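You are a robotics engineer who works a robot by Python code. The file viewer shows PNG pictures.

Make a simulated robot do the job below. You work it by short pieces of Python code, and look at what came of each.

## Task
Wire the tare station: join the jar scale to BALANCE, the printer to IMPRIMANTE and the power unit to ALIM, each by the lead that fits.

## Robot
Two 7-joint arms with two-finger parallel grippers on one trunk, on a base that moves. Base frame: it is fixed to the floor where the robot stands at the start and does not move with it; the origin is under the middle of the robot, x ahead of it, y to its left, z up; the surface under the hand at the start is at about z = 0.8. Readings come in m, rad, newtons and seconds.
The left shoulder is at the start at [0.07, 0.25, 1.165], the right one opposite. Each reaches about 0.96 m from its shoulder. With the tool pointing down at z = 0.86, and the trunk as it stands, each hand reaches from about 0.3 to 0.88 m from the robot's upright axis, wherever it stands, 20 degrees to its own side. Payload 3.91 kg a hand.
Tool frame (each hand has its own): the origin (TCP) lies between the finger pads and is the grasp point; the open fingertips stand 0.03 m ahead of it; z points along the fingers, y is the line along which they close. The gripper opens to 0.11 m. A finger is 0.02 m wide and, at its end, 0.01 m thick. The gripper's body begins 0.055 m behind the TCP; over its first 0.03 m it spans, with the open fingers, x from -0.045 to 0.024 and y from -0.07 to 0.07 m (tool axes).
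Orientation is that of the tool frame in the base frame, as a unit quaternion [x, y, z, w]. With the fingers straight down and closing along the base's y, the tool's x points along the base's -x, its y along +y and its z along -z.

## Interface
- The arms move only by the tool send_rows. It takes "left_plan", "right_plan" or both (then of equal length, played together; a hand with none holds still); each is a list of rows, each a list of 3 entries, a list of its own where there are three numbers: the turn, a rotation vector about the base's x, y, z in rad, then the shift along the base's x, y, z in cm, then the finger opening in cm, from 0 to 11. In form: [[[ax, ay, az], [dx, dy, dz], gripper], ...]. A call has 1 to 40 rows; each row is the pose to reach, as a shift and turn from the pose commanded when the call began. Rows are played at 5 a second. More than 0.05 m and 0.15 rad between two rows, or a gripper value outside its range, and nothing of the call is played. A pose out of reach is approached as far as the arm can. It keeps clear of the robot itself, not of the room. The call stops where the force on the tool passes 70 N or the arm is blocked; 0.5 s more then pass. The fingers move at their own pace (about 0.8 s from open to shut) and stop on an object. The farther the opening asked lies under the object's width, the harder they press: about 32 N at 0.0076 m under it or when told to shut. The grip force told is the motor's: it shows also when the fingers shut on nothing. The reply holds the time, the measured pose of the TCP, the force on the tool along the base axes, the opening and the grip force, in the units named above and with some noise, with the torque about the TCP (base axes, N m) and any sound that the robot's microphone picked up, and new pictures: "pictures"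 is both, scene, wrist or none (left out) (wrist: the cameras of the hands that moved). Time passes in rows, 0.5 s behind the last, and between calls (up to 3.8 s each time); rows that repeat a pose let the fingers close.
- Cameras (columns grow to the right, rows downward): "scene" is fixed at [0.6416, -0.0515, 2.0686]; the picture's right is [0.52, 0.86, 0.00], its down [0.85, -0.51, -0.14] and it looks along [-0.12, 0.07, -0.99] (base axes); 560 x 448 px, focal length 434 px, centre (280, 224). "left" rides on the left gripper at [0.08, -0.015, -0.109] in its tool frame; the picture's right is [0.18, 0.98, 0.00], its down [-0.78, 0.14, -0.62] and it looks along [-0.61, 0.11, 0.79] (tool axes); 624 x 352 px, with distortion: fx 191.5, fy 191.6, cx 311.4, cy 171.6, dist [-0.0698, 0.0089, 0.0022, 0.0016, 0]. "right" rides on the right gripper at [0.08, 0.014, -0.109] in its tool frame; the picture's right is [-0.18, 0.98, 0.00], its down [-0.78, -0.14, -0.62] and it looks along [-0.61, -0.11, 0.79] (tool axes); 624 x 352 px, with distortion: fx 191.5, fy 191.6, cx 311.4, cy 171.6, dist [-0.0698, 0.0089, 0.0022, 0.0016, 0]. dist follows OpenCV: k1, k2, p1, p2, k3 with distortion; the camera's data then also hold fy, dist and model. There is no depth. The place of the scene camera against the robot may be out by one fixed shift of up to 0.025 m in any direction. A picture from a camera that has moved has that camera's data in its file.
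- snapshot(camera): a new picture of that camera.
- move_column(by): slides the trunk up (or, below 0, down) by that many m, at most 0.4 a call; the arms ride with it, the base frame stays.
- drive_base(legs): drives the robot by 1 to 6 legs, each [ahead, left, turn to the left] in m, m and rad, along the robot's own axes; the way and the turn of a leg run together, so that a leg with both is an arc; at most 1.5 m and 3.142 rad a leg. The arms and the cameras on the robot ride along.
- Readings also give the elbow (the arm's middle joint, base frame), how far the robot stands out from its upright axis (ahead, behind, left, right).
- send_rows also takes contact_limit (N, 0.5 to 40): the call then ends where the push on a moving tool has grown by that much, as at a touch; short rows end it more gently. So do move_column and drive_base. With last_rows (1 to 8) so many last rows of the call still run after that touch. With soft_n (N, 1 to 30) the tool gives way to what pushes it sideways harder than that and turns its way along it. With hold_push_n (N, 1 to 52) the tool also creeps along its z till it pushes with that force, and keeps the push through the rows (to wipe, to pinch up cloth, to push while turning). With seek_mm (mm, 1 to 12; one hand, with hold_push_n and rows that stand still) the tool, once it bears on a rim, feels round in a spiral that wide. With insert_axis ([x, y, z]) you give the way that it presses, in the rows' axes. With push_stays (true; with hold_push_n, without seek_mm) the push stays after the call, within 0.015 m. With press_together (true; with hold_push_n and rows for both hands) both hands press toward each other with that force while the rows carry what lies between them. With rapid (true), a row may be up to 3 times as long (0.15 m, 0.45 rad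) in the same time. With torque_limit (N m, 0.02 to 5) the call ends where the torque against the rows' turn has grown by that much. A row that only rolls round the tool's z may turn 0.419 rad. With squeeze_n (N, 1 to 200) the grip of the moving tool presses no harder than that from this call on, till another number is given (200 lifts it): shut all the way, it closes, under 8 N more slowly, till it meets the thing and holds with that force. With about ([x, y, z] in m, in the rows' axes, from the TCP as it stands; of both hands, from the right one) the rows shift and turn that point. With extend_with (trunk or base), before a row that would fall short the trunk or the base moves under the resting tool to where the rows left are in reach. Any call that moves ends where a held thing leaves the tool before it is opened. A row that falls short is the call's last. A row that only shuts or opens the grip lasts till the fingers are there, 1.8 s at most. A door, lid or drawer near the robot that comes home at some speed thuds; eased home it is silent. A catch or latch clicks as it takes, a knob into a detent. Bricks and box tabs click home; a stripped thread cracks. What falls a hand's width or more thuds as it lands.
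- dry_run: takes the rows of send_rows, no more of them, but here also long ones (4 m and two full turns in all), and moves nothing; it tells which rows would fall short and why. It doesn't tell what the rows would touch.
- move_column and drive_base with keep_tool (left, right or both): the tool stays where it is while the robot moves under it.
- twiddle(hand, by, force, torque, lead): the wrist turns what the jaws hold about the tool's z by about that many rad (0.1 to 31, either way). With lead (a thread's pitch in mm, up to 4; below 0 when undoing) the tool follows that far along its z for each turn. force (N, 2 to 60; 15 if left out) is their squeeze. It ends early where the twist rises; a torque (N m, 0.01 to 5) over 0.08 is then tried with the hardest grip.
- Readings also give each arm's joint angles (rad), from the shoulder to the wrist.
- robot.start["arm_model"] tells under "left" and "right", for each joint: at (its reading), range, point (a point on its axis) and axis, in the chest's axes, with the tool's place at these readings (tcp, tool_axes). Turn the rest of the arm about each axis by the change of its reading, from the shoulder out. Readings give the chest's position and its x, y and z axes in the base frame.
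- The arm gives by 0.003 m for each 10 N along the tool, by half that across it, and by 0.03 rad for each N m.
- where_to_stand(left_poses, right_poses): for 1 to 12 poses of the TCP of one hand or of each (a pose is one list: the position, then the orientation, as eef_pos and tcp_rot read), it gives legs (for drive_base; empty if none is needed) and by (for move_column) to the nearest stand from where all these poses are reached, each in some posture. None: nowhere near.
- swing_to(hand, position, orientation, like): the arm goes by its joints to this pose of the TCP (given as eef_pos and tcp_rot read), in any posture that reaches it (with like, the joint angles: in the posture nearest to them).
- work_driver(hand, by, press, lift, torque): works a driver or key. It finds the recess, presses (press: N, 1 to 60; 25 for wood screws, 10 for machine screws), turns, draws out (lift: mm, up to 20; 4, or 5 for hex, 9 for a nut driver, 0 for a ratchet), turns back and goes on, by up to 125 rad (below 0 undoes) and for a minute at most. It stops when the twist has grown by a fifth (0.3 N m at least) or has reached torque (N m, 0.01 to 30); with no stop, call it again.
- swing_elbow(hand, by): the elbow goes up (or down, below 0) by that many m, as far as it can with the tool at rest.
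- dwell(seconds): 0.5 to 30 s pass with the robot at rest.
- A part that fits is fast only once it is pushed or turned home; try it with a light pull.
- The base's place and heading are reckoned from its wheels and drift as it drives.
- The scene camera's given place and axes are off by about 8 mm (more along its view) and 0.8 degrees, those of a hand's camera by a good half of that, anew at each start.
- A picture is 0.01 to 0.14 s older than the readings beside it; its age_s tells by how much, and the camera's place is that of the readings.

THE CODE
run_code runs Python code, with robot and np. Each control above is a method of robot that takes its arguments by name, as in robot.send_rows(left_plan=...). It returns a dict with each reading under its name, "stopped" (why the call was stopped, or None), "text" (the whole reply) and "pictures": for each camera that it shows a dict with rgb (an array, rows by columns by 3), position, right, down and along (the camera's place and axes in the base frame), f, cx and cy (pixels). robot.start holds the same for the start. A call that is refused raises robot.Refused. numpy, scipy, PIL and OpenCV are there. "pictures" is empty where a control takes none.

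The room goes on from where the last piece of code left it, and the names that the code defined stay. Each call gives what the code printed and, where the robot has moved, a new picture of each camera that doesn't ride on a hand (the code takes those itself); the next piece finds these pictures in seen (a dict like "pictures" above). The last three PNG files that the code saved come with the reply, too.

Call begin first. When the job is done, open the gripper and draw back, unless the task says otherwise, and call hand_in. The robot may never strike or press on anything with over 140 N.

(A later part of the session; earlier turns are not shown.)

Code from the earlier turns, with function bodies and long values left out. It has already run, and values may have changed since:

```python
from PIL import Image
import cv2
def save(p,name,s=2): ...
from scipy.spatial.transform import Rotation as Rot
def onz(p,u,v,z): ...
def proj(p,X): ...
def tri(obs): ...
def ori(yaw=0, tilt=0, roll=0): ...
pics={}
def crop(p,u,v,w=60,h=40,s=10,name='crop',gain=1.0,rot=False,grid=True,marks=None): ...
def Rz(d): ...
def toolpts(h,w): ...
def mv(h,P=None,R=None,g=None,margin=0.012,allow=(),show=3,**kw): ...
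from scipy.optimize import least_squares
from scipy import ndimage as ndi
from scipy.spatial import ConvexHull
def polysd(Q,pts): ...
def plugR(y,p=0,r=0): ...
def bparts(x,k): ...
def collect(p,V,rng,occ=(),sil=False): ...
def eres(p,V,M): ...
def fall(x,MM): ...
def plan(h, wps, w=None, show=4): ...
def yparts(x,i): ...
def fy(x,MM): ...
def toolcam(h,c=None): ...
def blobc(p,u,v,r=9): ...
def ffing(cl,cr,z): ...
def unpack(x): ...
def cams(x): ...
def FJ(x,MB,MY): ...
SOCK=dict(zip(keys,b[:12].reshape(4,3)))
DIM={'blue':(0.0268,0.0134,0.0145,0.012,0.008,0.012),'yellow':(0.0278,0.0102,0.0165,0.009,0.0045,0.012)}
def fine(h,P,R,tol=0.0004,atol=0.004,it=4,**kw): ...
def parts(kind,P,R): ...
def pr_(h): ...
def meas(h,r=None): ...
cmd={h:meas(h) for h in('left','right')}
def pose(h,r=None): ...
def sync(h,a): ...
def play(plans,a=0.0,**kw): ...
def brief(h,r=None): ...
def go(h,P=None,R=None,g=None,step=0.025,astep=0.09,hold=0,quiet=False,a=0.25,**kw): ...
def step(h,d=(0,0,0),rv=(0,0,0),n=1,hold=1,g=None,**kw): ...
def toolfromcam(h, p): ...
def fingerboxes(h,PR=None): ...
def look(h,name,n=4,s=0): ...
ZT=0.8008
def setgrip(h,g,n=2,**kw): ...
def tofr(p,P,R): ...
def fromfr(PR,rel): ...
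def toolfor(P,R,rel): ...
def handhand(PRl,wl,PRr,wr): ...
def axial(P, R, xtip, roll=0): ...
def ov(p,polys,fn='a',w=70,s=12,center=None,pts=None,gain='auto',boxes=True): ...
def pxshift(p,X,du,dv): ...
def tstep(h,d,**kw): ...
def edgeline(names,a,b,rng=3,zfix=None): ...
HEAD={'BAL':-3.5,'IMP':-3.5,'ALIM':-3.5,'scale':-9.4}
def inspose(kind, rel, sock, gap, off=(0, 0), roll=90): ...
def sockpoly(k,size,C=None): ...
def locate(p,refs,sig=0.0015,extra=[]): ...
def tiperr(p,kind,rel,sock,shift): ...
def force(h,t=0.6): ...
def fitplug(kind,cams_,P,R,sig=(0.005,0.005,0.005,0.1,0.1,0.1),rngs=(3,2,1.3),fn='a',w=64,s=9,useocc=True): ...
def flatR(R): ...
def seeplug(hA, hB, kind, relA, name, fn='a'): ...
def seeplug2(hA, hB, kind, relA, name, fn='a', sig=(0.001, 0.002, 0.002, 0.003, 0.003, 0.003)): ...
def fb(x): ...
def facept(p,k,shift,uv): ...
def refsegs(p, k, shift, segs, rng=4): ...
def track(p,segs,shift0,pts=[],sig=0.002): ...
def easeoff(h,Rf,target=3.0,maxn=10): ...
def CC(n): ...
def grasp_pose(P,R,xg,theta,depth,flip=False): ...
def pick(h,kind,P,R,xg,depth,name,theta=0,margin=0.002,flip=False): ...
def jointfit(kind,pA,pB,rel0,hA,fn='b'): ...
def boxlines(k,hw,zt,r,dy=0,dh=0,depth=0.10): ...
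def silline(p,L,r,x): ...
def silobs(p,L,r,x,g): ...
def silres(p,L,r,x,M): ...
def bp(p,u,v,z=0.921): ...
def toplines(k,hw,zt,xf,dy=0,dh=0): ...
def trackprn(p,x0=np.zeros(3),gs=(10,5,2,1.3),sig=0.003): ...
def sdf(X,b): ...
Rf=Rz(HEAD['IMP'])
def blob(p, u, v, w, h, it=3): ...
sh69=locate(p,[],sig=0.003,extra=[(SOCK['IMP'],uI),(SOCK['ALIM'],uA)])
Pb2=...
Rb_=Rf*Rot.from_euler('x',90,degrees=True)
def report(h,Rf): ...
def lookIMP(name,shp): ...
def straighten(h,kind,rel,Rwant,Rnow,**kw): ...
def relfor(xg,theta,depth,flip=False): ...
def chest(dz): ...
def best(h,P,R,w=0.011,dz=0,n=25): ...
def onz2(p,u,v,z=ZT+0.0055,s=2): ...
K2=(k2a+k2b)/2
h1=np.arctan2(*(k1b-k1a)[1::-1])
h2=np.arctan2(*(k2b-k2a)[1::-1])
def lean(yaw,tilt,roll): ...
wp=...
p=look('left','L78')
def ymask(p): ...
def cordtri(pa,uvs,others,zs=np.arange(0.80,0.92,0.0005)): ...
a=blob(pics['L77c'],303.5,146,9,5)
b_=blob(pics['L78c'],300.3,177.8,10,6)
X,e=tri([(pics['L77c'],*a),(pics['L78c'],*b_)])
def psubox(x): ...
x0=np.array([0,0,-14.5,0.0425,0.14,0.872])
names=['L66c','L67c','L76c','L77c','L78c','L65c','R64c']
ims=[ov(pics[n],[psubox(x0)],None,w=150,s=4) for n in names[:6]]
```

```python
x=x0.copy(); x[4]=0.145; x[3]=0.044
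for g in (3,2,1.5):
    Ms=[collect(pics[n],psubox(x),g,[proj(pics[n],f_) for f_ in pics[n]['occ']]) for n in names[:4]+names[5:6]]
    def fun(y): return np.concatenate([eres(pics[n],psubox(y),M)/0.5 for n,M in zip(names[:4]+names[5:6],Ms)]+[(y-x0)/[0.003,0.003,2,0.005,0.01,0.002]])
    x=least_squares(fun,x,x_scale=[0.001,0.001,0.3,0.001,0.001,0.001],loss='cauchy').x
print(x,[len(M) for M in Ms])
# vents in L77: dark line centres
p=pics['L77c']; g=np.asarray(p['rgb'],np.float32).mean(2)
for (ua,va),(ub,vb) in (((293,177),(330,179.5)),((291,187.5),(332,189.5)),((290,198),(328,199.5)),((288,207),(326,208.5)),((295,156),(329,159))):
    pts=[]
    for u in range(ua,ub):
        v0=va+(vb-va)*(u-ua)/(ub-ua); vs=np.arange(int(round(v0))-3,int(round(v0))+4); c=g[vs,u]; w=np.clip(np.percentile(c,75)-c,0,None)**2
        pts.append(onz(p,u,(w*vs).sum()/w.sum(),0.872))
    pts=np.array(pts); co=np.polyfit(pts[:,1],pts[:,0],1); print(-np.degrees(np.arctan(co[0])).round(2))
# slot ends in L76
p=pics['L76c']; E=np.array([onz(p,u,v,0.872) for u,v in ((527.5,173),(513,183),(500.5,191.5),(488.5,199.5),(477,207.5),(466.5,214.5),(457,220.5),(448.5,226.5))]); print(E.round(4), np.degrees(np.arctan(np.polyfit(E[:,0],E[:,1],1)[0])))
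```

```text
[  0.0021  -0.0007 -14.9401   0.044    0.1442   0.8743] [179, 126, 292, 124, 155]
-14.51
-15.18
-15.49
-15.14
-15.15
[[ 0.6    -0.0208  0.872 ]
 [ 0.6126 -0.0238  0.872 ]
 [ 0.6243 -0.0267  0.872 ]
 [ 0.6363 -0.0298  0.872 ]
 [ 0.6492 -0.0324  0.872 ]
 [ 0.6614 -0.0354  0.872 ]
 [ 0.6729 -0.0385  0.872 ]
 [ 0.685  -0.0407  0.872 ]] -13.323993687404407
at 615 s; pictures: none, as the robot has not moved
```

```python
HEAD['psu']=-14.9
wpL=[((0.575,0.0,0.925),lean(-14.5,-15,12)),((0.595,0.0,0.97),lean(-14.5,-12,8)),((0.595,0.03,1.08),ori(-10,-3)),((0.56,0.17,1.22),ori(-10,0))]
plan('left',wpL)
for P,R in wpL: mv('left',P,R,step=0.015,astep=0.07,margin=0.012)
RK2=plugR(h2); RK1=plugR(h1)
G,RG=grasp_pose(K2,RK2,-0.0105,0,0.004)
plan('right',[((0.42,-0.48,1.0),ori(30,0)),(G+[0,0,0.07],RG),(G+[0,0,0.003],RG)],w=0.03)
TA=inspose('black',relfor(-0.0105,0,0.004),'ALIM',0.012,roll=0)
plan('right',[((0.42,-0.48,1.0),ori(30,0)),((0.5,-0.36,0.97),ori(20,0)),((0.58,-0.25,0.95),ori(10,0)),((0.595,-0.125,0.93),TA[1]),TA],w=0.011)
```

```text
[0.575 0.    0.925] [('finger-psu', 15, 0.8), ('cam-sign', 23, 0.2), ('finger-prn', 48, 0.2), ('body-prn', 51, 0.2)] e0.000 [ 1.51  0.06 -2.    1.26 -1.41  1.46 -2.2 ]
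[0.595 0.    0.97 ] [('finger-psu', 26, 0.2), ('cam-sign', 39, 0.2), ('finger-prn', 54, 0.2), ('body-prn', 77, 0.2)] e0.000 [ 1.57  0.11 -1.94  1.3  -1.39  1.45 -2.23]
[0.595 0.03  1.08 ] [('cam-sign', 58, 0.1), ('finger-prn', 60, 0.1), ('finger-psu', 75, 0.1), ('body-disp', 106, 0.1)] e0.000 [ 1.72  0.32 -1.84  1.56 -1.37  1.38 -2.13]
[0.56 0.17 1.22] [('finger-sign', 131, 0.2), ('body-sign', 134, 0.1), ('finger-prn', 134, 0.1), ('cam-sign', 134, 0.1)] e0.000 [ 1.96  0.69 -1.76  1.81 -1.27  1.56 -2.23]
  clr [('finger-psu', 15, 0.8), ('cam-sign', 23, 0.2), ('finger-prn', 48, 0.2)] ikerr 0.000 q [ 1.51  0.06 -2.    1.26 -1.41  1.46 -2.2 ]
left t 616.9 pos [0.5742 0.0008 0.9239] cmd-meas [ 0.6 -0.6  0.8] F [-0.7, -0.7, 0.4] T [0.01, 0.0, -0.02] w 0.0318 gf 0.1 stop None
  clr [('finger-psu', 26, 0.2), ('cam-sign', 39, 0.2), ('finger-prn', 53, 0.2)] ikerr 0.000 q [ 1.56  0.11 -1.94  1.3  -1.39  1.45 -2.23]
left t 618.3 pos [0.595  0.0003 0.9695] cmd-meas [ 0.  -0.2  0.4] F [1.3, -0.3, 0.9] T [0.0, 0.01, -0.02] w 0.0318 gf 0.0 stop None
  clr [('cam-sign', 58, 0.1), ('finger-prn', 60, 0.1), ('finger-psu', 74, 0.1)] ikerr 0.000 q [ 1.72  0.32 -1.83  1.56 -1.38  1.39 -2.13]
left t 620.3 pos [0.5957 0.0299 1.0792] cmd-meas [-0.5  0.1  0.6] F [0.4, 0.7, 0.8] T [0.01, -0.05, 0.02] w 0.0318 gf 0.0 stop None
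  clr [('finger-sign', 131, 0.2), ('finger-prn', 134, 0.1), ('body-sign', 134, 0.1)] ikerr 0.000 q [ 1.96  0.69 -1.77  1.8  -1.27  1.56 -2.23]
left t 623.5 pos [0.5584 0.1717 1.2197] cmd-meas [ 1.2 -1.3  0.2] F [0.6, 0.5, -0.5] T [0.0, -0.04, 0.01] w 0.0318 gf 0.2 stop None
[ 0.42 -0.48  1.  ] [('finger-scale', 146, 1.0), ('finger-table', 170, 1.0), ('body-scale', 189, 1.0), ('body-sign', 229, 0.8)] e0.000 [ 1.41  1.54 -1.69  2.06  1.43 -1.32  0.02]
[ 0.4393 -0.4977  0.9023] [('finger-table', 72, 1.0), ('body-scale', 85, 1.0), ('finger-scale', 90, 1.0), ('body-table', 157, 1.0)] e0.000 [ 1.28  1.42 -1.8   1.88  1.36 -1.1  -0.63]
[ 0.4393 -0.4977  0.8353] [('finger-table', 5, 1.0), ('body-scale', 46, 1.0), ('finger-scale', 87, 0.3), ('body-table', 90, 1.0)] e0.000 [ 1.19  1.33 -1.86  1.77  1.31 -0.95 -0.61]
[ 0.42 -0.48  1.  ] [('finger-scale', 151, 1.0), ('finger-table', 170, 1.0), ('body-scale', 189, 1.0), ('body-sign', 229, 0.8)] e0.000 [ 1.41  1.54 -1.69  2.06  1.43 -1.32  0.02]
[ 0.5  -0.36  0.97] [('finger-scale', 87, 1.0), ('body-sign', 111, 1.0), ('finger-table', 140, 1.0), ('body-scale', 142, 1.0)] e0.000 [ 1.38  1.16 -1.7   1.96  1.38 -1.32  0.47]
[ 0.58 -0.25  0.95] [('finger-scale', 52, 0.7), ('cam-sign', 59, 1.0), ('body-sign', 60, 0.8), ('finger-term', 62, 1.0)] e0.000 [ 1.36  0.82 -1.68  1.72  1.38 -1.34  0.76]
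[ 0.595 -0.125  0.93 ] [('cam-sign', 4, 0.5), ('finger-term', 46, 1.0), ('cam-gusset', 61, 0.9), ('fore-sign', 65, 1.0)] e0.000 [ 1.32  0.54 -1.67  1.6   1.35 -1.36  1.16]
[ 0.5954 -0.1222  0.866 ] [('cam-sign', 23, 0.2), ('finger-table', 36, 1.0), ('fore-sign', 37, 1.0), ('finger-term', 37, 1.0)] e0.000 [ 1.24  0.5  -1.7   1.51  1.29 -1.27  1.13]
at 624 s; pictures: scene
```

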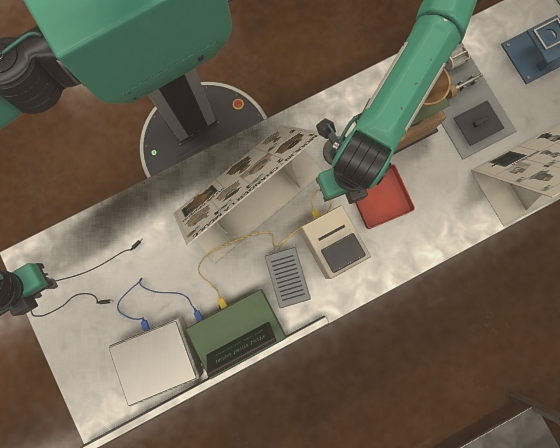

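```python
mv('right',(0.42,-0.48,1.0),ori(30,0),g=3.2,step=0.03,astep=0.1)
mv('right',G+[0,0,0.07],RG,step=0.02,astep=0.1)
pa_=look('right','R80',n=6)
mv('right',G+[0,0,0.025],RG,step=0.012)
pb_=look('right','R81',n=6); save(pb_,'b.png',2)
Image.fromarray(np.hstack([crop(q,*proj(q,K2)[0],70,70,10,None,gain='auto') for q in (pa_,pb_)])).save('a.png')
```

```text
clr [('finger-scale', 146, 1.0), ('finger-table', 170, 1.0), ('body-scale', 189, 1.0)] ikerr 0.000 q [ 1.41  1.54 -1.69  2.06  1.43 -1.32  0.02]
right t 626.0 pos [ 0.4191 -0.4811  1.    ] cmd-meas [0.7 0.8 0. ] F [-0.5, -0.4, 0.0] T [0.0, -0.03, 0.01] w 0.032 gf 0.1 stop None
  clr [('finger-table', 72, 1.0), ('body-scale', 85, 1.0), ('finger-scale', 89, 1.0)] ikerr 0.000 q [ 1.22  1.42 -1.73  1.88  1.35 -1.11 -0.63]
right t 628.0 pos [ 0.4388 -0.4963  0.9035] cmd-meas [ 0.3 -1.1 -0.9] F [0.3, -0.1, -0.4] T [0.01, -0.06, -0.02] w 0.032 gf 0.0 stop None
  clr [('finger-table', 27, 1.0), ('body-scale', 53, 1.0), ('finger-scale', 86, 1.0)] ikerr 0.000 q [ 1.13  1.36 -1.75  1.81  1.31 -1.01 -0.62]
right t 629.6 pos [ 0.438  -0.4988  0.8566] cmd-meas [0.9 0.8 0.5] F [0.0, -0.5, -1.7] T [-0.01, -0.01, 0.02] w 0.032 gf 0.1 stop None
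at 630 s; pictures: scene, b.png, a.png
```

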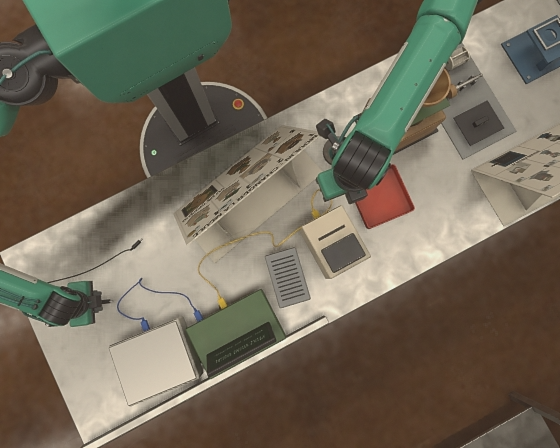

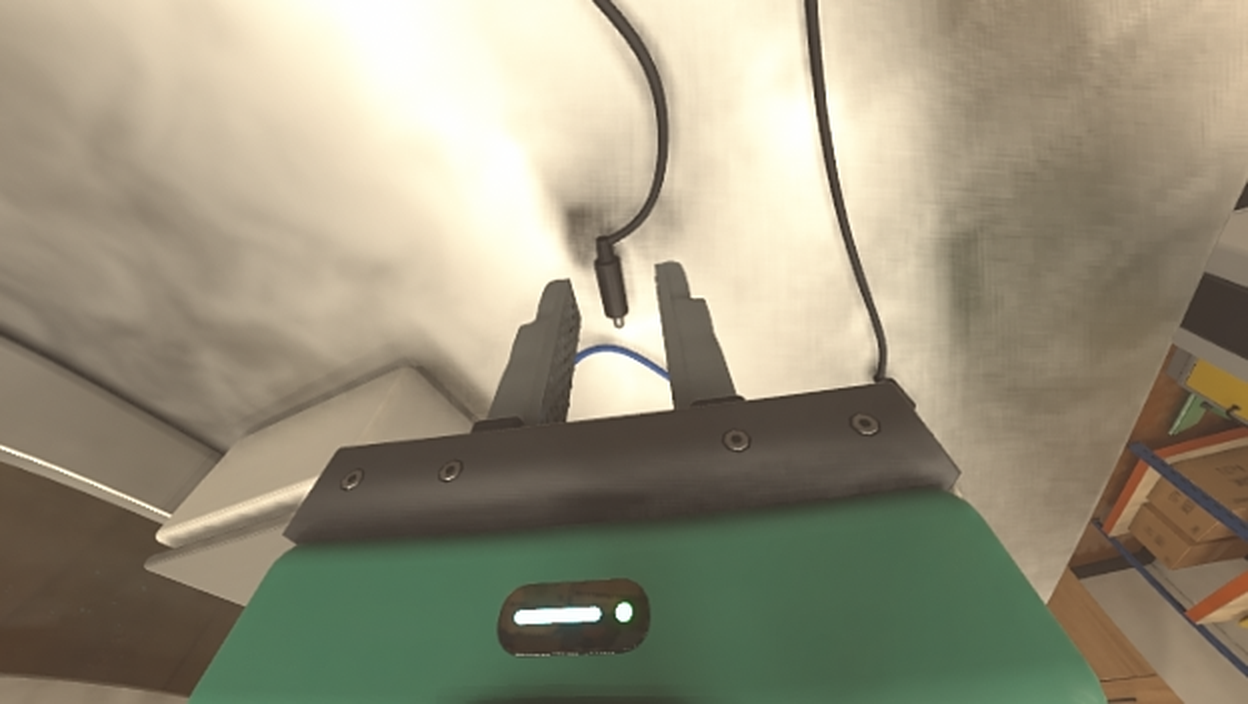

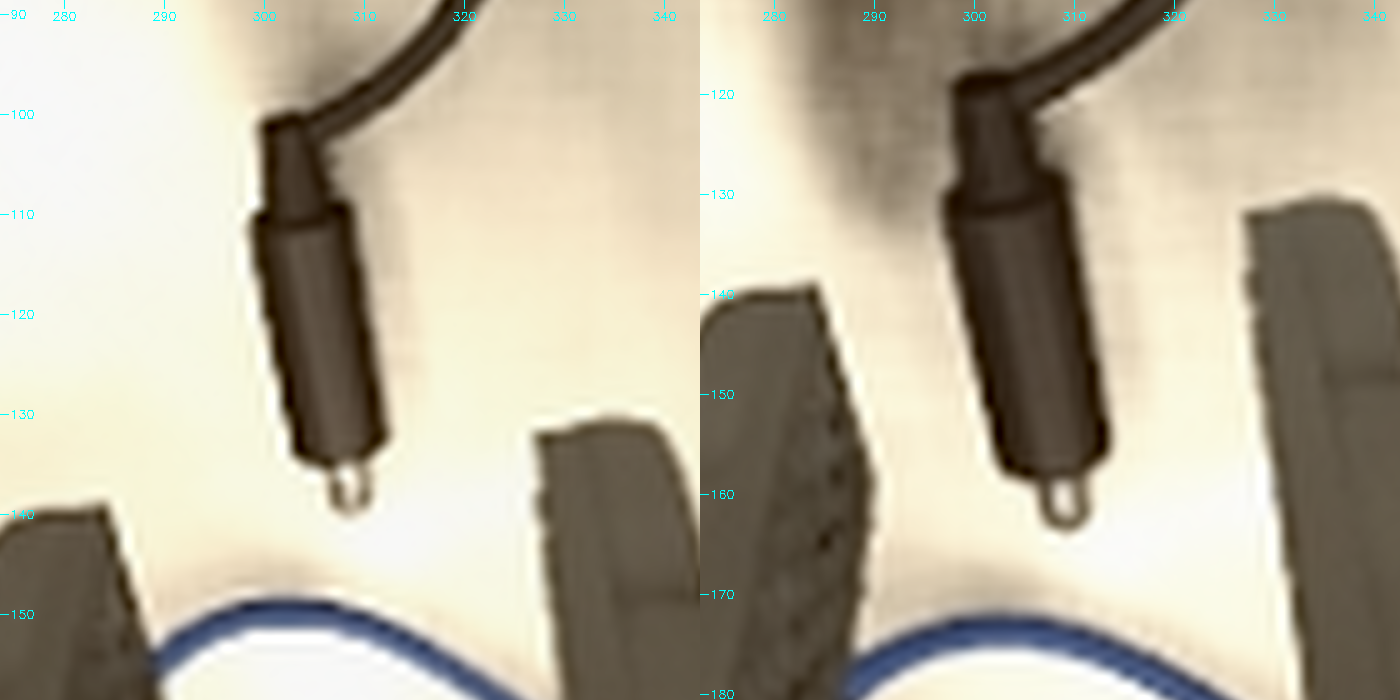

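```python
mv('right',K2+[-0.005,0.03,0.07],ori(0,0),step=0.012,astep=0.1)
pc_=look('right','R82',n=6)
KD_=dict(L=0.028,D=0.011,tl=0.009,td=0.0052)
def kparts(P,R,d=None):
    d=d or KD_; L=d['L']
    def cy(x0,x1,a,b=None):
        b=b or a; return np.array([[x,dd/2*np.cos(t),dd/2*np.sin(t)] for x,dd in((x0,a),(x1,b)) for t in np.linspace(0,2*np.pi,32,endpoint=False)])
    return [P+R.apply(v) for v in (cy(-L/2,L/2,d['D']),cy(-L/2-0.0105,-L/2,0.0062,0.0078),cy(L/2,L/2+d['tl'],d['td']))]
def hullobs(p,V,rng,occ=(),minstr=8):
    Q=proj(p,V); H=Q[ConvexHull(Q).vertices]; H=np.vstack([H,H[:1]]); s=np.r_[0,np.cumsum(np.linalg.norm(np.diff(H,axis=0),axis=1))]
    f=lambda t:np.c_[np.interp(t%s[-1],s,H[:,0]),np.interp(t%s[-1],s,H[:,1])]
    t=np.arange(0,s[-1],1.0); X=f(t); Tn=f(t+0.5)-f(t-0.5); Tn/=np.linalg.norm(Tn,axis=1)[:,None]; out=[]
    img=np.asarray(p['rgb'],np.float32); ss=np.arange(-rng-0.5,rng+0.51,0.125)
    for x,tn in zip(X,Tn):
        if any(polysd(o,x[None])[0]<1.2 for o in occ): continue
        n=np.array([tn[1],-tn[0]]); G_=x+ss[:,None,None]*n+np.array([-0.5,0,0.5])[None,:,None]*tn
        v=cv2.remap(img,G_[...,0].astype(np.float32),G_[...,1].astype(np.float32),cv2.INTER_CUBIC).mean(1)
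        g=np.linalg.norm(v[8:]-v[:-8],axis=1); k=np.argmax(g)
        if k in(0,len(g)-1) or g[k]<minstr: continue
        w=np.clip(g-0.8*g[k],0,None)*(np.abs(np.arange(len(g))-k)<8); out.append(x+n*((w*ss[4:-4]).sum()/w.sum()))
    return np.array(out).reshape(-1,2)
def kshow(items,fn,w=60,s=10):
    ims=[]
    for p,pa,O in items:
        im=ov(p,pa,None,w=w,s=s,boxes=False); u,v=proj(p,pa[0]).mean(0); u0=int(round(u-w/2));v0=int(round(v-w/2))
        for q in O: cv2.circle(im,tuple(np.round((q-[u0,v0])*s+(s-1)/2).astype(int)),2,(0,255,255),-1)
        ims.append(im)
    Image.fromarray(np.hstack(ims)).save(fn+'.png')
def kfit(cams_,P,R,sig=(0.004,0.004,0.001,0.03,0.15),rngs=(3,2,1.3),fn='a',shape=False,tip=True,useocc=True,camsig=0.0,w=60,s=10):
    # x: dx,dy,dz,pitch,yaw (plug frame) ; shape: L,D,tl,td ; per-camera shifts
    sg=np.r_[sig,[0.003,0.001,0.003,0.001] if shape else [1e-7]*4,[max(camsig,1e-7)]*(3*len(cams_))]; x=np.zeros(len(sg))
    def geo(x):
        x=x*sg; d={k:KD_[k]+x[5+i] for i,k in enumerate(('L','D','tl','td'))}
        Pp=P+R.apply(x[:3]); Rp=R*Rot.from_rotvec([0,x[3],x[4]])
        return Pp,Rp,d,[kparts(Pp+x[9+3*i:12+3*i],Rp,d) for i in range(len(cams_))]
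    for g in rngs:
        PA=geo(x)[3]; O=[]
        for p,pa in zip(cams_,PA):
            oc=[proj(p,f_) for f_ in p.get('occ',[])] if useocc else []
            O.append((hullobs(p,pa[0],g,oc+[proj(p,pa[1]),proj(p,pa[2])]),hullobs(p,pa[2],min(g,1.6),oc+[proj(p,pa[0])]) if tip and g<2.5 else np.zeros((0,2))))
        def fun(x):
            e=np.concatenate([polysd(proj(p,pa[k]),o[j]) for p,pa,o in zip(cams_,geo(x)[3],O) for j,k in((0,0),(1,2)) if len(o[j])])/0.4
            return np.r_[0.5*np.sign(e)*np.sqrt(np.log1p(e*e)),x]
        s_=least_squares(fun,x,diff_step=None,jac='3-point'); x=s_.x
    Pp,Rp,d,PA=geo(x); print('kfit',(x*sg*1000)[:3].round(1),(x*sg)[3:5].round(3),{k:round(v*1000,1) for k,v in d.items()} if shape else '','n',[(len(a),len(b)) for a,b in O],'cost',round(s_.cost,1),(x*sg*1000)[9:].round(1) if camsig else '')
    if fn: kshow([(p,pa,np.vstack(o)) for p,pa,o in zip(cams_,PA,O)],fn,w,s)
    return Pp,Rp,d
Pk,Rk,dk=kfit([pa_,pb_,pc_],K2,RK2,sig=(0.004,0.004,0.002,0.05,0.15),rngs=(4,3,2,1.3),shape=True,camsig=0.0007)
print(Pk,Rk.as_euler('ZYX',degrees=True))
```

```text
clr [('finger-table', 28, 0.1), ('body-scale', 54, 0.1), ('finger-scale', 87, 0.1)] ikerr 0.000 q [ 1.11  1.35 -1.68  1.9   1.27 -1.08  0.64]
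right t 633.1 pos [ 0.439  -0.4568  0.8771] cmd-meas [-0.3 -1.  -0.6] F [-0.4, 0.6, 0.0] T [-0.05, -0.01, -0.02] w 0.032 gf 0.1 stop None
kfit [-2.4 -2.2 -2. ] [ 0.037 -0.02 ] {'L': np.float64(27.4), 'D': np.float64(11.8), 'tl': np.float64(8.8), 'td': np.float64(4.8)} n [(54, 11), (64, 12), (45, 16)] cost 7.7 [ 0.8 -0.7 -0.1 -0.5  0.3 -0.  -0.3  0.3 -0.1]
[ 0.4446 -0.4913  0.8043] [64.417   2.1152 -0.0214]
at 634 s; pictures: scene, a.png
```

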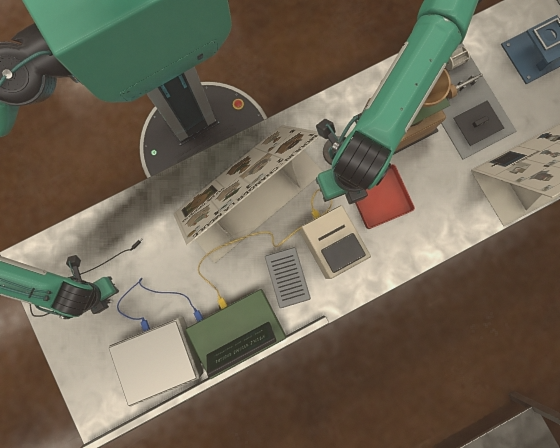

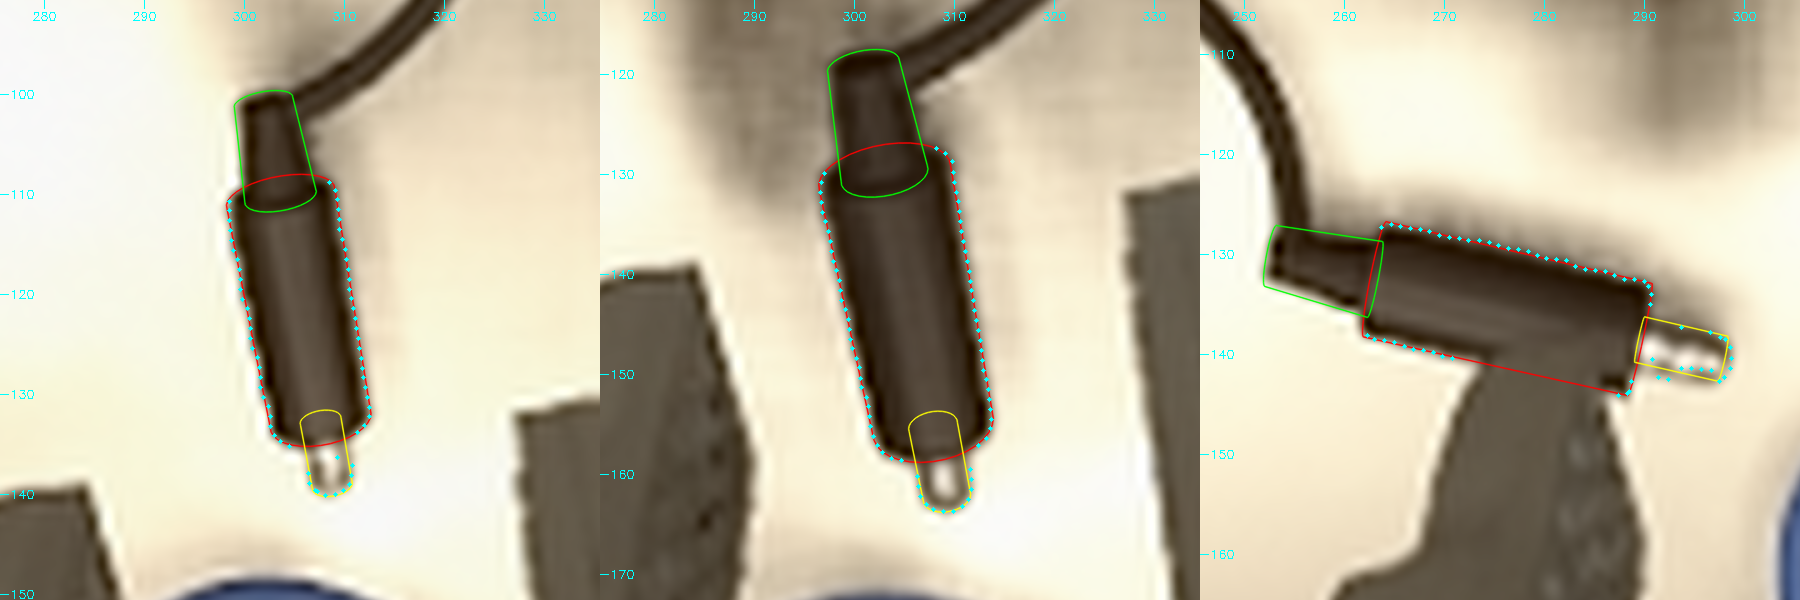

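```python
KD_=dict(L=0.0272,D=0.0116,tl=0.0088,td=0.005); DIM['black']=(0.0272,0.0116,0.0116,0.0088,0.005,0.005)
Pk,Rk,_=kfit([pa_,pb_,pc_],np.array([Pk[0],Pk[1],ZT+0.0056]),flatR(Rk),sig=(0.004,0.004,0.0002,0.003,0.1),camsig=0.001,fn=None)
def kpick(h,P,R,xg,depth,name,theta=0,flip=False):
    G,RG=grasp_pose(P,R,xg,theta,depth,flip)
    mv(h,G+[0,0,0.02],RG,step=0.01,astep=0.1,margin=0.002,a=0.1)
    mv(h,G+[0,0,0.004],RG,step=0.004,margin=0.002,contact_limit=4,a=0.1)
    p=look(h,name,n=6); P2,R2,_=kfit([p],P,R,sig=(0.004,0.004,0.0008,0.005,0.1),w=70)
    G2,RG2=grasp_pose(P2,flatR(R2),xg,theta,depth,flip); d=G2-p['tool'][0]; rv=(RG2*p['tool'][1].inv()).as_rotvec(); print('trim',(d*1000).round(1),rv.round(3))
    return d,rv
d,rv=kpick('right',Pk,flatR(Rk),-0.007,0.004,'R83')
```

```text
kfit [-0.7  0.4 -0. ] [0.    0.007]  n [(54, 12), (64, 13), (46, 16)] cost 8.2 [ 0.9 -1.  -0.2 -0.5 -0.2 -0.3 -0.5  1.2 -0.3]
  clr [('finger-table', 22, 1.0), ('body-scale', 49, 1.0), ('finger-scale', 84, 1.0)] ikerr 0.000 q [ 1.08  1.35 -1.71  1.78  1.3  -1.   -0.61]
right t 636.5 pos [ 0.4428 -0.4974  0.8512] cmd-meas [-1.6 -0.6  1. ] F [-0.2, 0.2, 0.2] T [-0.01, -0.03, 0.01] w 0.032 gf 0.1 stop None
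  clr [('finger-table', 6, 1.0), ('body-scale', 45, 1.0), ('finger-scale', 84, 0.5)] ikerr 0.000 q [ 1.09  1.33 -1.75  1.76  1.3  -0.97 -0.6 ]
right t 637.7 pos [ 0.441  -0.4963  0.8369] cmd-meas [-0.  -1.6 -0.5] F [0.7, -0.8, 0.0] T [-0.04, 0.01, -0.03] w 0.032 gf 0.1 stop None
kfit [ 0.1 -0.7 -0.1] [ 0.001 -0.001]  n [(71, 14)] cost 1.6 
trim [ 0.6 -1.3 -3.4] [-0.004  0.001  0.005]
at 638 s; pictures: scene, a.png
```

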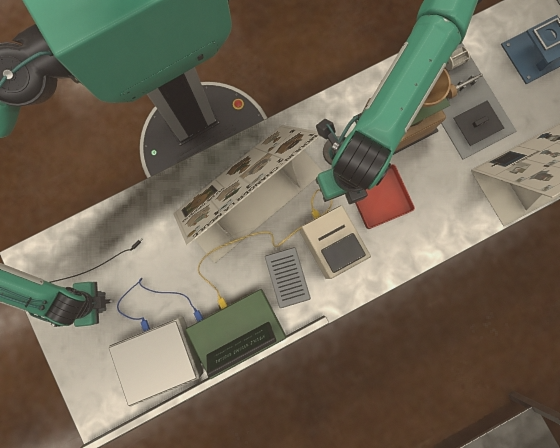

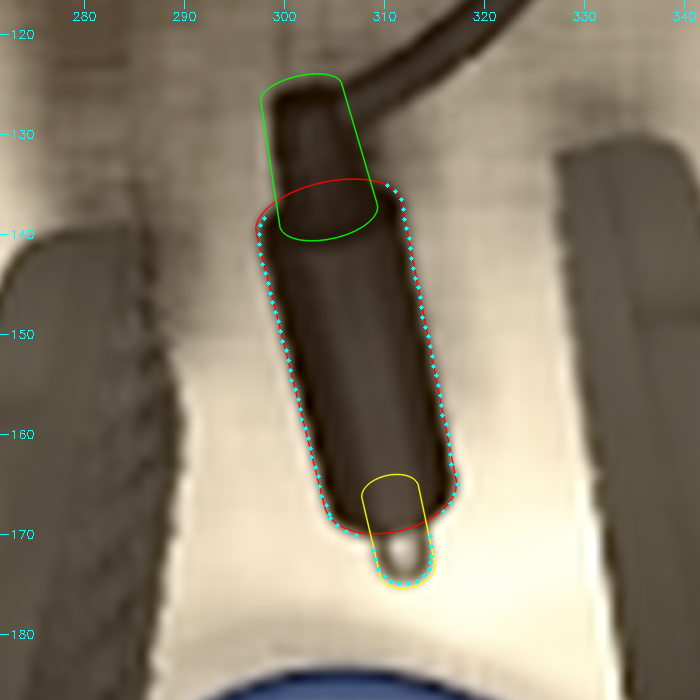

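```python
step('right',d,rv=rv,n=3,contact_limit=3); brief('right')
z0=cmd['right'][0][2]
r=step('right',[0,0,-0.0035],n=7,contact_limit=2.5); brief('right'); print('touch dz',cmd['right'][0][2]-z0); report('right',Rot.identity())
```

```text
right t 639.2 pos [ 0.4414 -0.499   0.8336] cmd-meas [ 0.2 -0.2 -0.6] F [0.2, 0.1, -0.4] T [0.03, 0.0, 0.04] w 0.032 gf 0.1 stop None
right t 641.3 pos [ 0.4422 -0.4993  0.8295] cmd-meas [0. 0. 0.] F [0.2, -0.4, -0.2] T [-0.01, -0.01, -0.03] w 0.032 gf 0.1 stop stopped in row 8 (right hand): the force on the tool changed by as much as was asked; the commanded pose now lies on the row's line, as far along as the tool got
touch dz -0.003476100544541505
  F(fwd,left,up) [-0.7  0.7  0.5] T [0.01 0.01 0.  ]
at 642 s; pictures: scene
```

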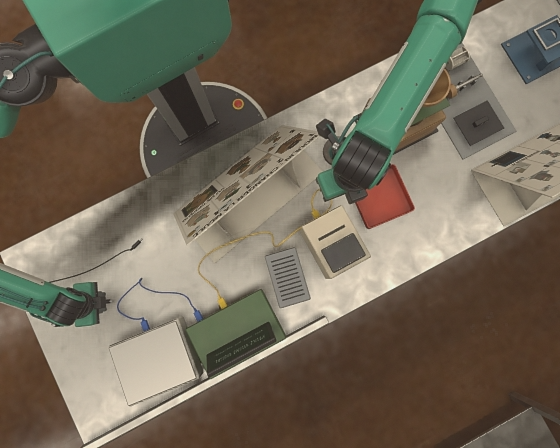

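```python
step('right',[0,0,0.001],n=1)
p=look('right','R84',n=6); P2,R2,_=kfit([p],Pk-[0,0,0.0008],flatR(Rk),sig=(0.003,0.003,0.0005,0.005,0.05),fn=None); print(tofr(p,P2,R2)[0],(tofr(p,P2,R2)[1]*relfor(0,0,0)[1].inv()).as_rotvec())
setgrip('right',1.7,3); setgrip('right',0,4); brief('right')
step('right',[0,0,0.02],n=4); brief('right')
p=look('right','R85',n=6)
relK=(np.array([-0.007,0,0.0253]),relfor(0,0,0)[1])
P2,R2,_=kfit([p],*fromfr(p['tool'],relK),sig=(0.002,0.0003,0.0005,0.01,0.003),rngs=(2,1.3),w=60,s=13); print(tofr(p,P2,R2)[0])
```

```text
kfit [-0.  -0.5  0. ] [0.    0.001]  n [(70, 14)] cost 1.5 
[-0.0087 -0.0003  0.0251] [0.0031 0.0026 0.0031]
right t 645.1 pos [ 0.4409 -0.4982  0.8307] cmd-meas [ 1.3 -1.1 -0.2] F [-0.7, 0.6, -0.4] T [-0.03, 0.0, -0.03] w 0.0107 gf 32.1 stop None
right t 646.2 pos [ 0.4418 -0.5005  0.8518] cmd-meas [ 0.4  1.2 -1.3] F [-0.2, 0.0, -0.1] T [-0.03, 0.02, 0.0] w 0.0107 gf 32.3 stop None
kfit [ 1.2 -0.1  0.1] [ 0. -0.]  n [(16, 3)] cost 0.5 
[-0.0082 -0.0001  0.0252]
at 647 s; pictures: scene, a.png
```

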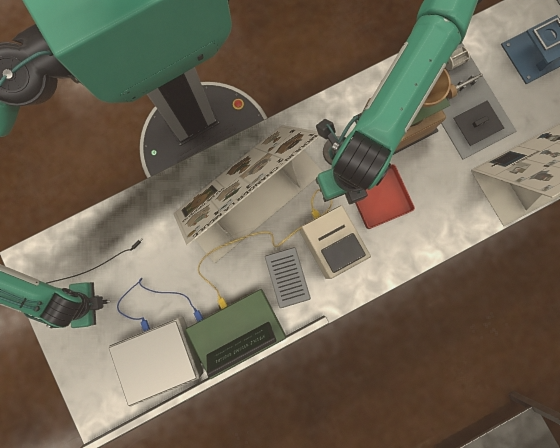

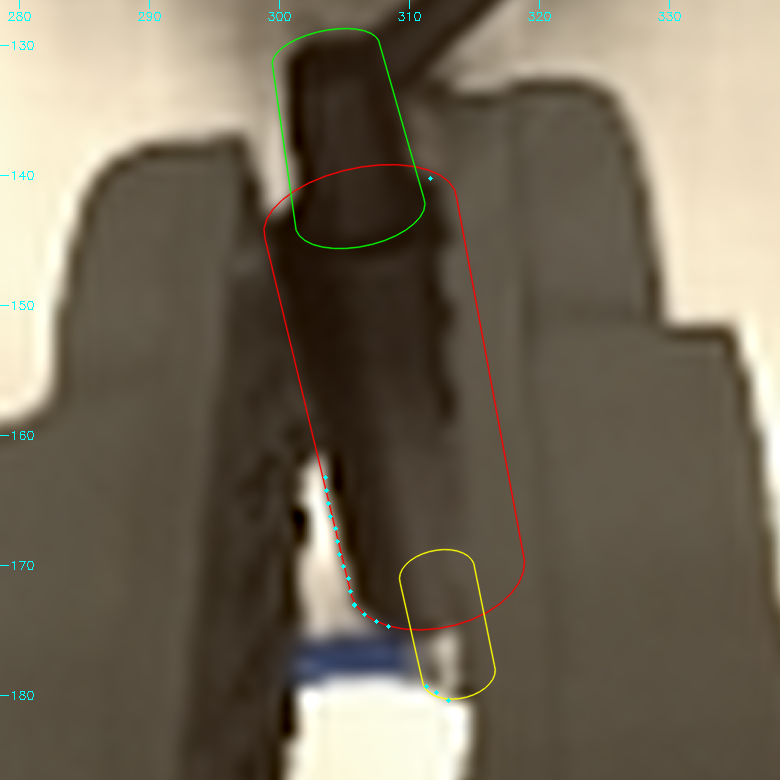

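```python
relK=(np.array([-0.0084,0,0.0252]),relfor(0,0,0)[1])
held={'left':None,'right':relK}
_toolpts=toolpts
def toolpts(h,w):
    o=_toolpts(h,w)
    if held[h] is not None: o['plug']=np.vstack(kparts(*held[h]))[::4]
    return o
TA=inspose('black',relK,'ALIM',0.013,off=(0,-0.001),roll=0)
wp=[((0.44,-0.49,0.98),ori(50,0)),((0.53,-0.37,0.99),ori(25,-5)),((0.61,-0.25,0.97),ori(10,-8)),((0.612,-0.125,0.94),ori(-3.5,-6)),((0.596,-0.122,0.905),ori(-3.5,-3)),TA,inspose('black',relK,'ALIM',-0.009,roll=0)]
plan('right',wp)
```

```text
[ 0.44 -0.49  0.98] [('plug-table', 31, 0.1), ('finger-table', 32, 0.1), ('body-scale', 53, 0.1), ('finger-scale', 93, 0.1)] e0.000 [ 1.26  1.48 -1.59  1.97  1.41 -1.27 -0.36]
[ 0.53 -0.37  0.99] [('plug-scale', 80, 1.0), ('finger-scale', 83, 1.0), ('plug-term', 120, 1.0), ('body-sign', 128, 1.0)] e0.000 [ 1.32  1.09 -1.56  1.83  1.43 -1.48  0.31]
[ 0.61 -0.25  0.97] [('body-disp', 45, 1.0), ('plug-term', 61, 1.0), ('finger-scale', 62, 0.6), ('plug-scale', 63, 0.5)] e0.000 [ 1.32  0.72 -1.55  1.53  1.47 -1.53  0.64]
[ 0.612 -0.125  0.94 ] [('plug-term', 34, 1.0), ('cam-sign', 41, 0.4), ('finger-term', 42, 1.0), ('body-disp', 45, 0.2)] e0.000 [ 1.27  0.49 -1.56  1.46  1.41 -1.47  1.04]
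[ 0.596 -0.122  0.905] [('plug-term', 18, 0.8), ('cam-sign', 34, 1.0), ('finger-term', 37, 0.5), ('fore-sign', 54, 1.0)] e0.000 [ 1.22  0.5  -1.59  1.51  1.32 -1.39  1.1 ]
[ 0.5991 -0.1225  0.8642] [('plug-term', 15, 1.0), ('plug-table', 33, 1.0), ('finger-term', 34, 1.0), ('finger-table', 34, 1.0)] e0.000 [ 1.17  0.49 -1.62  1.48  1.23 -1.31  1.1 ]
[ 0.621  -0.1238  0.8652] [('plug-term', -7, 1.0), ('finger-term', 12, 1.0), ('plug-table', 34, 0.5), ('finger-table', 35, 0.5)] e0.000 [ 1.18  0.46 -1.61  1.4   1.26 -1.31  1.05]
at 647 s; pictures: none, as the robot has not moved
```

```python
for P,R in wp[:4]: mv('right',P,R,step=0.018,astep=0.08,margin=0.015)
p=look('right','R86'); save(p,'a.png',2)
```

```text
clr [('plug-table', 31, 0.1), ('finger-table', 32, 0.1), ('body-scale', 53, 0.1)] ikerr 0.000 q [ 1.26  1.48 -1.59  1.97  1.41 -1.27 -0.36]
right t 648.7 pos [ 0.4412 -0.4881  0.9802] cmd-meas [-0.9 -1.4 -0.1] F [-0.3, 1.1, -0.3] T [0.0, 0.0, 0.01] w 0.0107 gf 31.6 stop None
  clr [('plug-scale', 80, 1.0), ('finger-scale', 82, 1.0), ('plug-term', 120, 1.0)] ikerr 0.000 q [ 1.29  1.09 -1.52  1.83  1.42 -1.49  0.31]
right t 651.1 pos [ 0.5276 -0.3701  0.9916] cmd-meas [ 1.8  0.1 -1.2] F [0.0, -0.1, -0.4] T [-0.01, 0.03, -0.02] w 0.0107 gf 31.6 stop None
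  clr [('body-disp', 45, 1.0), ('plug-term', 61, 1.0), ('finger-scale', 62, 0.6)] ikerr 0.000 q [ 1.3   0.72 -1.53  1.53  1.46 -1.53  0.64]
right t 654.1 pos [ 0.6097 -0.2493  0.9675] cmd-meas [ 0.2 -0.5  1.9] F [-0.5, -0.8, -0.7] T [0.01, 0.03, 0.01] w 0.0107 gf 31.5 stop None
  clr [('plug-term', 34, 1.0), ('cam-sign', 41, 0.4), ('finger-term', 42, 1.0)] ikerr 0.000 q [ 1.28  0.5  -1.57  1.48  1.42 -1.47  1.05]
right t 656.3 pos [ 0.6131 -0.1251  0.9404] cmd-meas [-0.8  0.1 -0.3] F [0.7, 0.1, 0.3] T [0.0, -0.02, 0.03] w 0.0107 gf 31.7 stop None
at 658 s; pictures: scene, a.png
```

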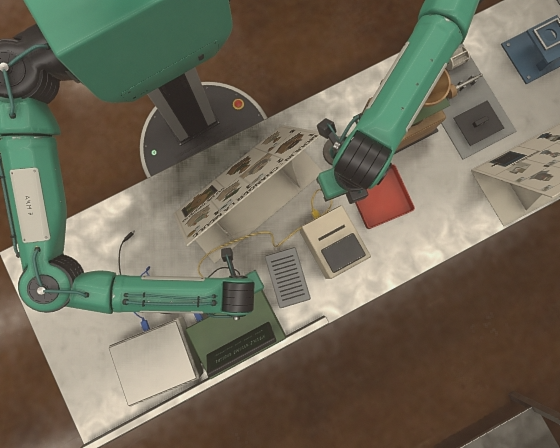

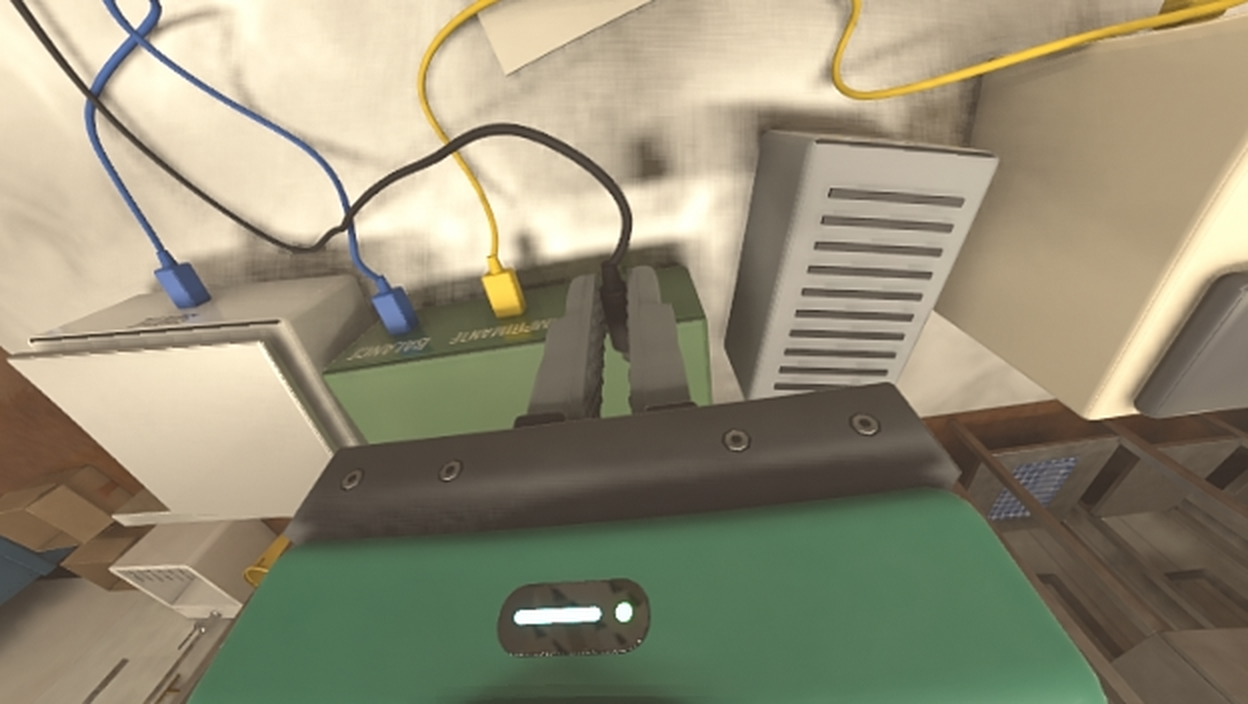

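```python
mv('right',*wp[4],step=0.008,margin=0.012,contact_limit=5)
TA=inspose('black',relK,'ALIM',0.013,off=(0.004,-0.001),roll=0)
mv('right',*TA,step=0.006,margin=0.010,contact_limit=5)
p=look('right','R87',n=6); save(p,'b.png',2)
Ry_=Rf*Rot.from_euler('x',90,degrees=True); PyI=SOCK['IMP']+Rf.apply([-DIM['yellow'][0]/2,0,0])
ov(p,kparts(*fromfr(p['tool'],relK))[::2]+[sockpoly('ALIM',(0.006,0.006)),parts('yellow',PyI,Ry_)[0]],'a',w=130,s=9,center=SOCK['ALIM']+[-0.01,-0.035,0])
```

```text
clr [('plug-term', 18, 0.8), ('cam-sign', 34, 1.0), ('finger-term', 36, 0.5)] ikerr 0.000 q [ 1.22  0.51 -1.59  1.52  1.32 -1.39  1.1 ]
right t 660.2 pos [ 0.5956 -0.1205  0.9049] cmd-meas [ 0.3 -1.1  0.1] F [0.0, 0.4, 0.0] T [-0.01, 0.0, -0.02] w 0.0107 gf 31.6 stop None
  clr [('plug-term', 15, 1.0), ('plug-table', 33, 1.0), ('finger-term', 34, 1.0)] ikerr 0.000 q [ 1.16  0.49 -1.61  1.48  1.23 -1.31  1.11]
right t 662.2 pos [ 0.5991 -0.1197  0.864 ] cmd-meas [0.2 0.9 0.1] F [0.2, -0.4, 0.6] T [0.0, 0.0, 0.01] w 0.0107 gf 32.0 stop None
at 663 s; pictures: scene, b.png, a.png
```

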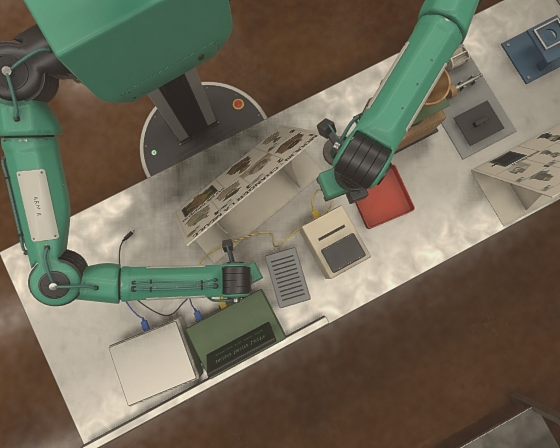

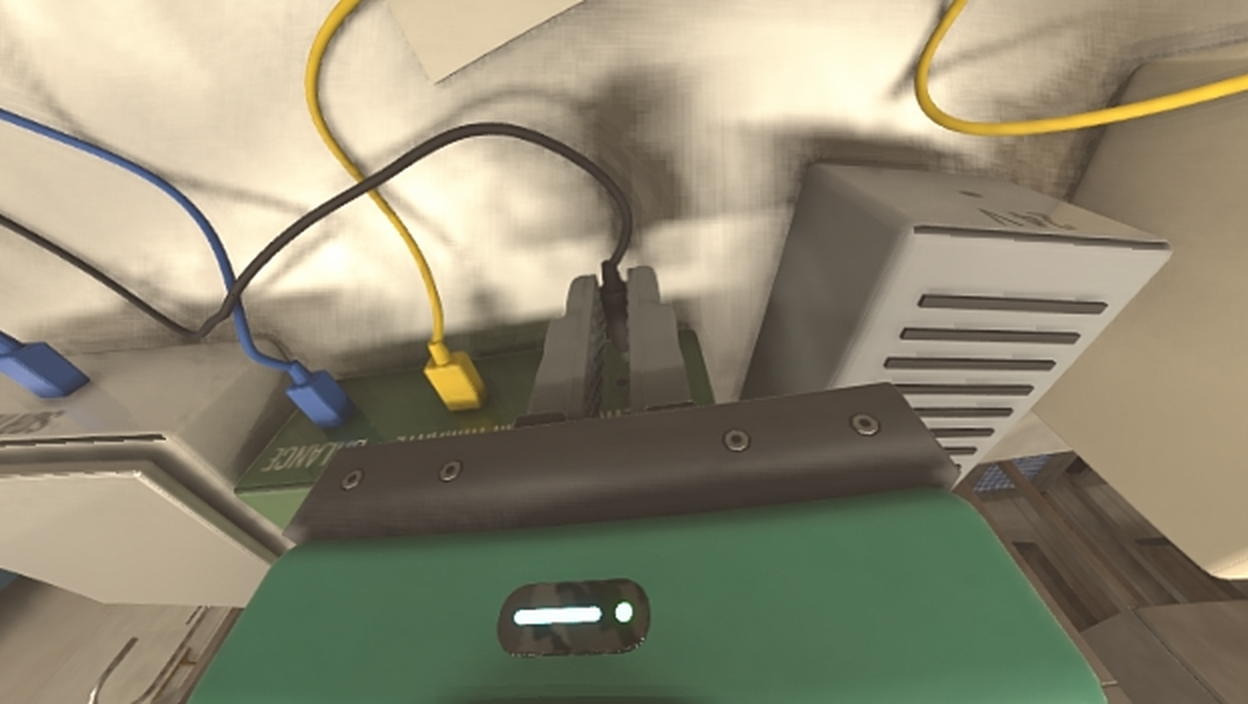

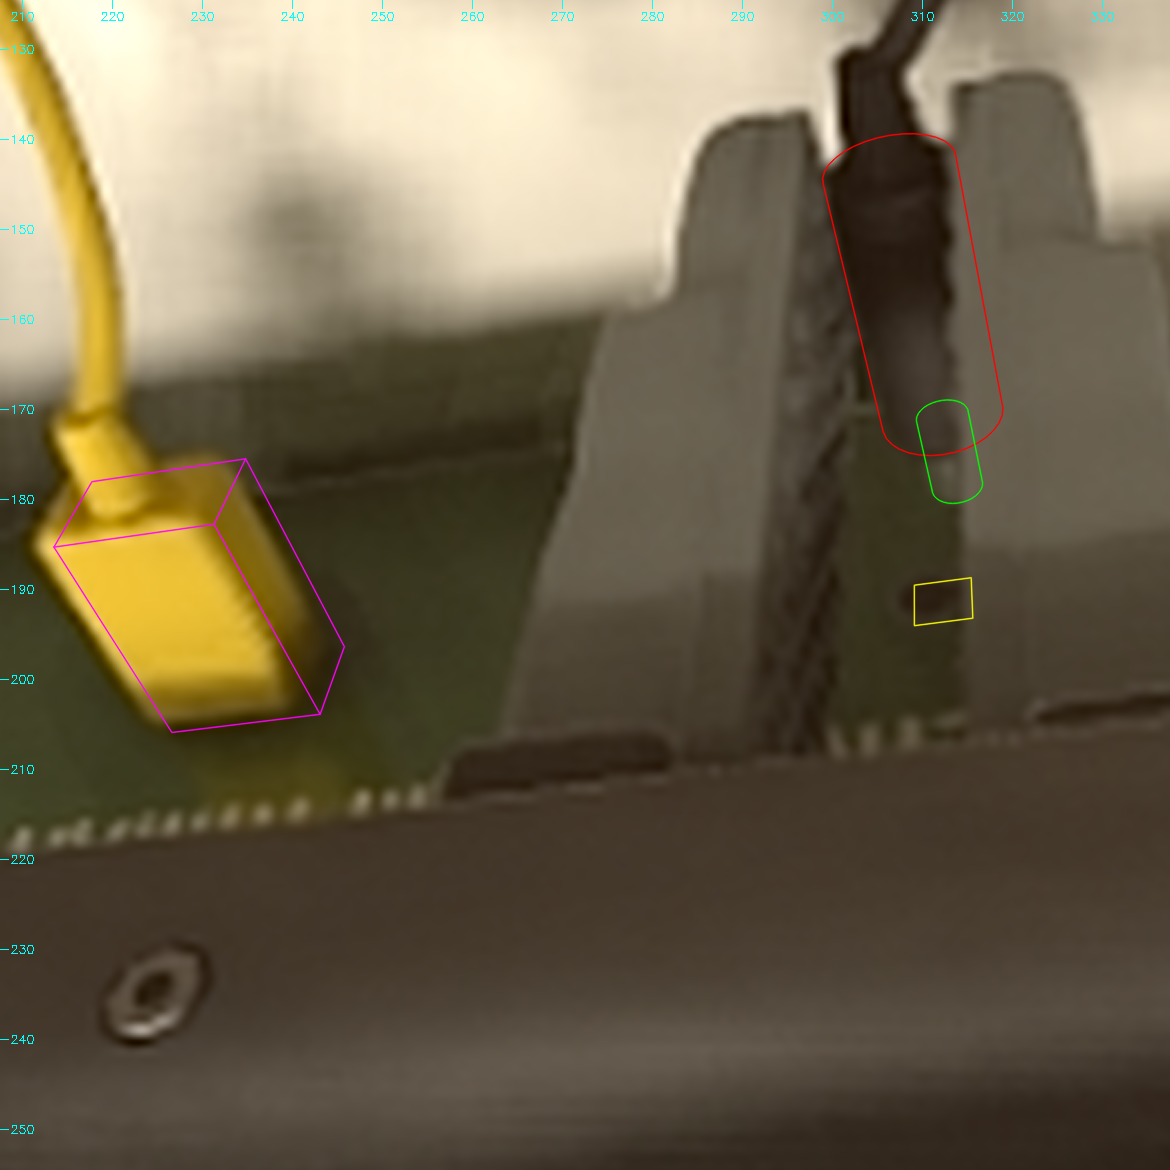

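```python
uA=blob(p,310.6,191.0,7,8)
uP=blob(p,*proj(p,SOCK['psu']+[0,-0.002,0])[0],14,8)
PbW=Pb2-sh69
Pb3,_=fitplug('blue',[p],PbW+[0,-0.002,0],Rb_,sig=(0.002,0.002,0.002,0.003,0.003,0.003),fn=None,useocc=False)
Py3,_=fitplug('yellow',[p],PyI+[-0.001,-0.002,0],Ry_,sig=(0.002,0.002,0.002,0.003,0.003,0.003),fn='a',useocc=False)
PyW=PyI+Rf.apply([-0.001,0,0])
for ex in ([(SOCK['ALIM'],uA),(PbW,proj(p,Pb3)[0])],[(SOCK['ALIM'],uA),(PyW,proj(p,Py3)[0])],[(SOCK['ALIM'],uA),(SOCK['psu'],uP)],[(SOCK['ALIM'],uA),(SOCK['psu'],uP),(PbW,proj(p,Pb3)[0]),(PyW,proj(p,Py3)[0])]):
    s87=locate(p,[],sig=0.003,extra=ex); tiperr(p,'black',relK,'ALIM',s87)
```

```text
blob 310.64 190.86 size 5.4 3.3
 blob 484.93 96.61 size 10.0 2.8
fit d(mm) [-0.  -1.2  0.6] rot [-0.  0. -0.] n [76] rms px 0.33
fit d(mm) [ 0.3 -0.9  0.2] rot [-0. -0. -0.] n [76] rms px 0.21
 world shift mm [-0.7 -1.4 -0.3] res px [ 0.   -0.04  0.    0.05]
 tip vs socket mm (fwd,left,up) [-13.5   5.2  -0.6] axis [ 1.     0.003 -0.003] wide [ 0.003 -0.005  1.   ]
 world shift mm [-0.7 -1.4  0. ] res px [ 0.    0.23  0.01 -0.23]
 tip vs socket mm (fwd,left,up) [-13.5   5.2  -0.9] axis [ 1.     0.003 -0.003] wide [ 0.003 -0.005  1.   ]
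 world shift mm [-1.5 -0.6  2.3] res px [ 0.67  1.19 -0.51 -0.89]
 tip vs socket mm (fwd,left,up) [-12.7   4.5  -3.2] axis [ 1.     0.003 -0.003] wide [ 0.003 -0.005  1.   ]
 world shift mm [-1.3 -0.2  1.5] res px [ 1.17  0.63 -0.84 -1.1  -0.52  0.76  0.35  0.16]
 tip vs socket mm (fwd,left,up) [-12.8   4.   -2.4] axis [ 1.     0.003 -0.003] wide [ 0.003 -0.005  1.   ]
at 663 s; pictures: a.png
```

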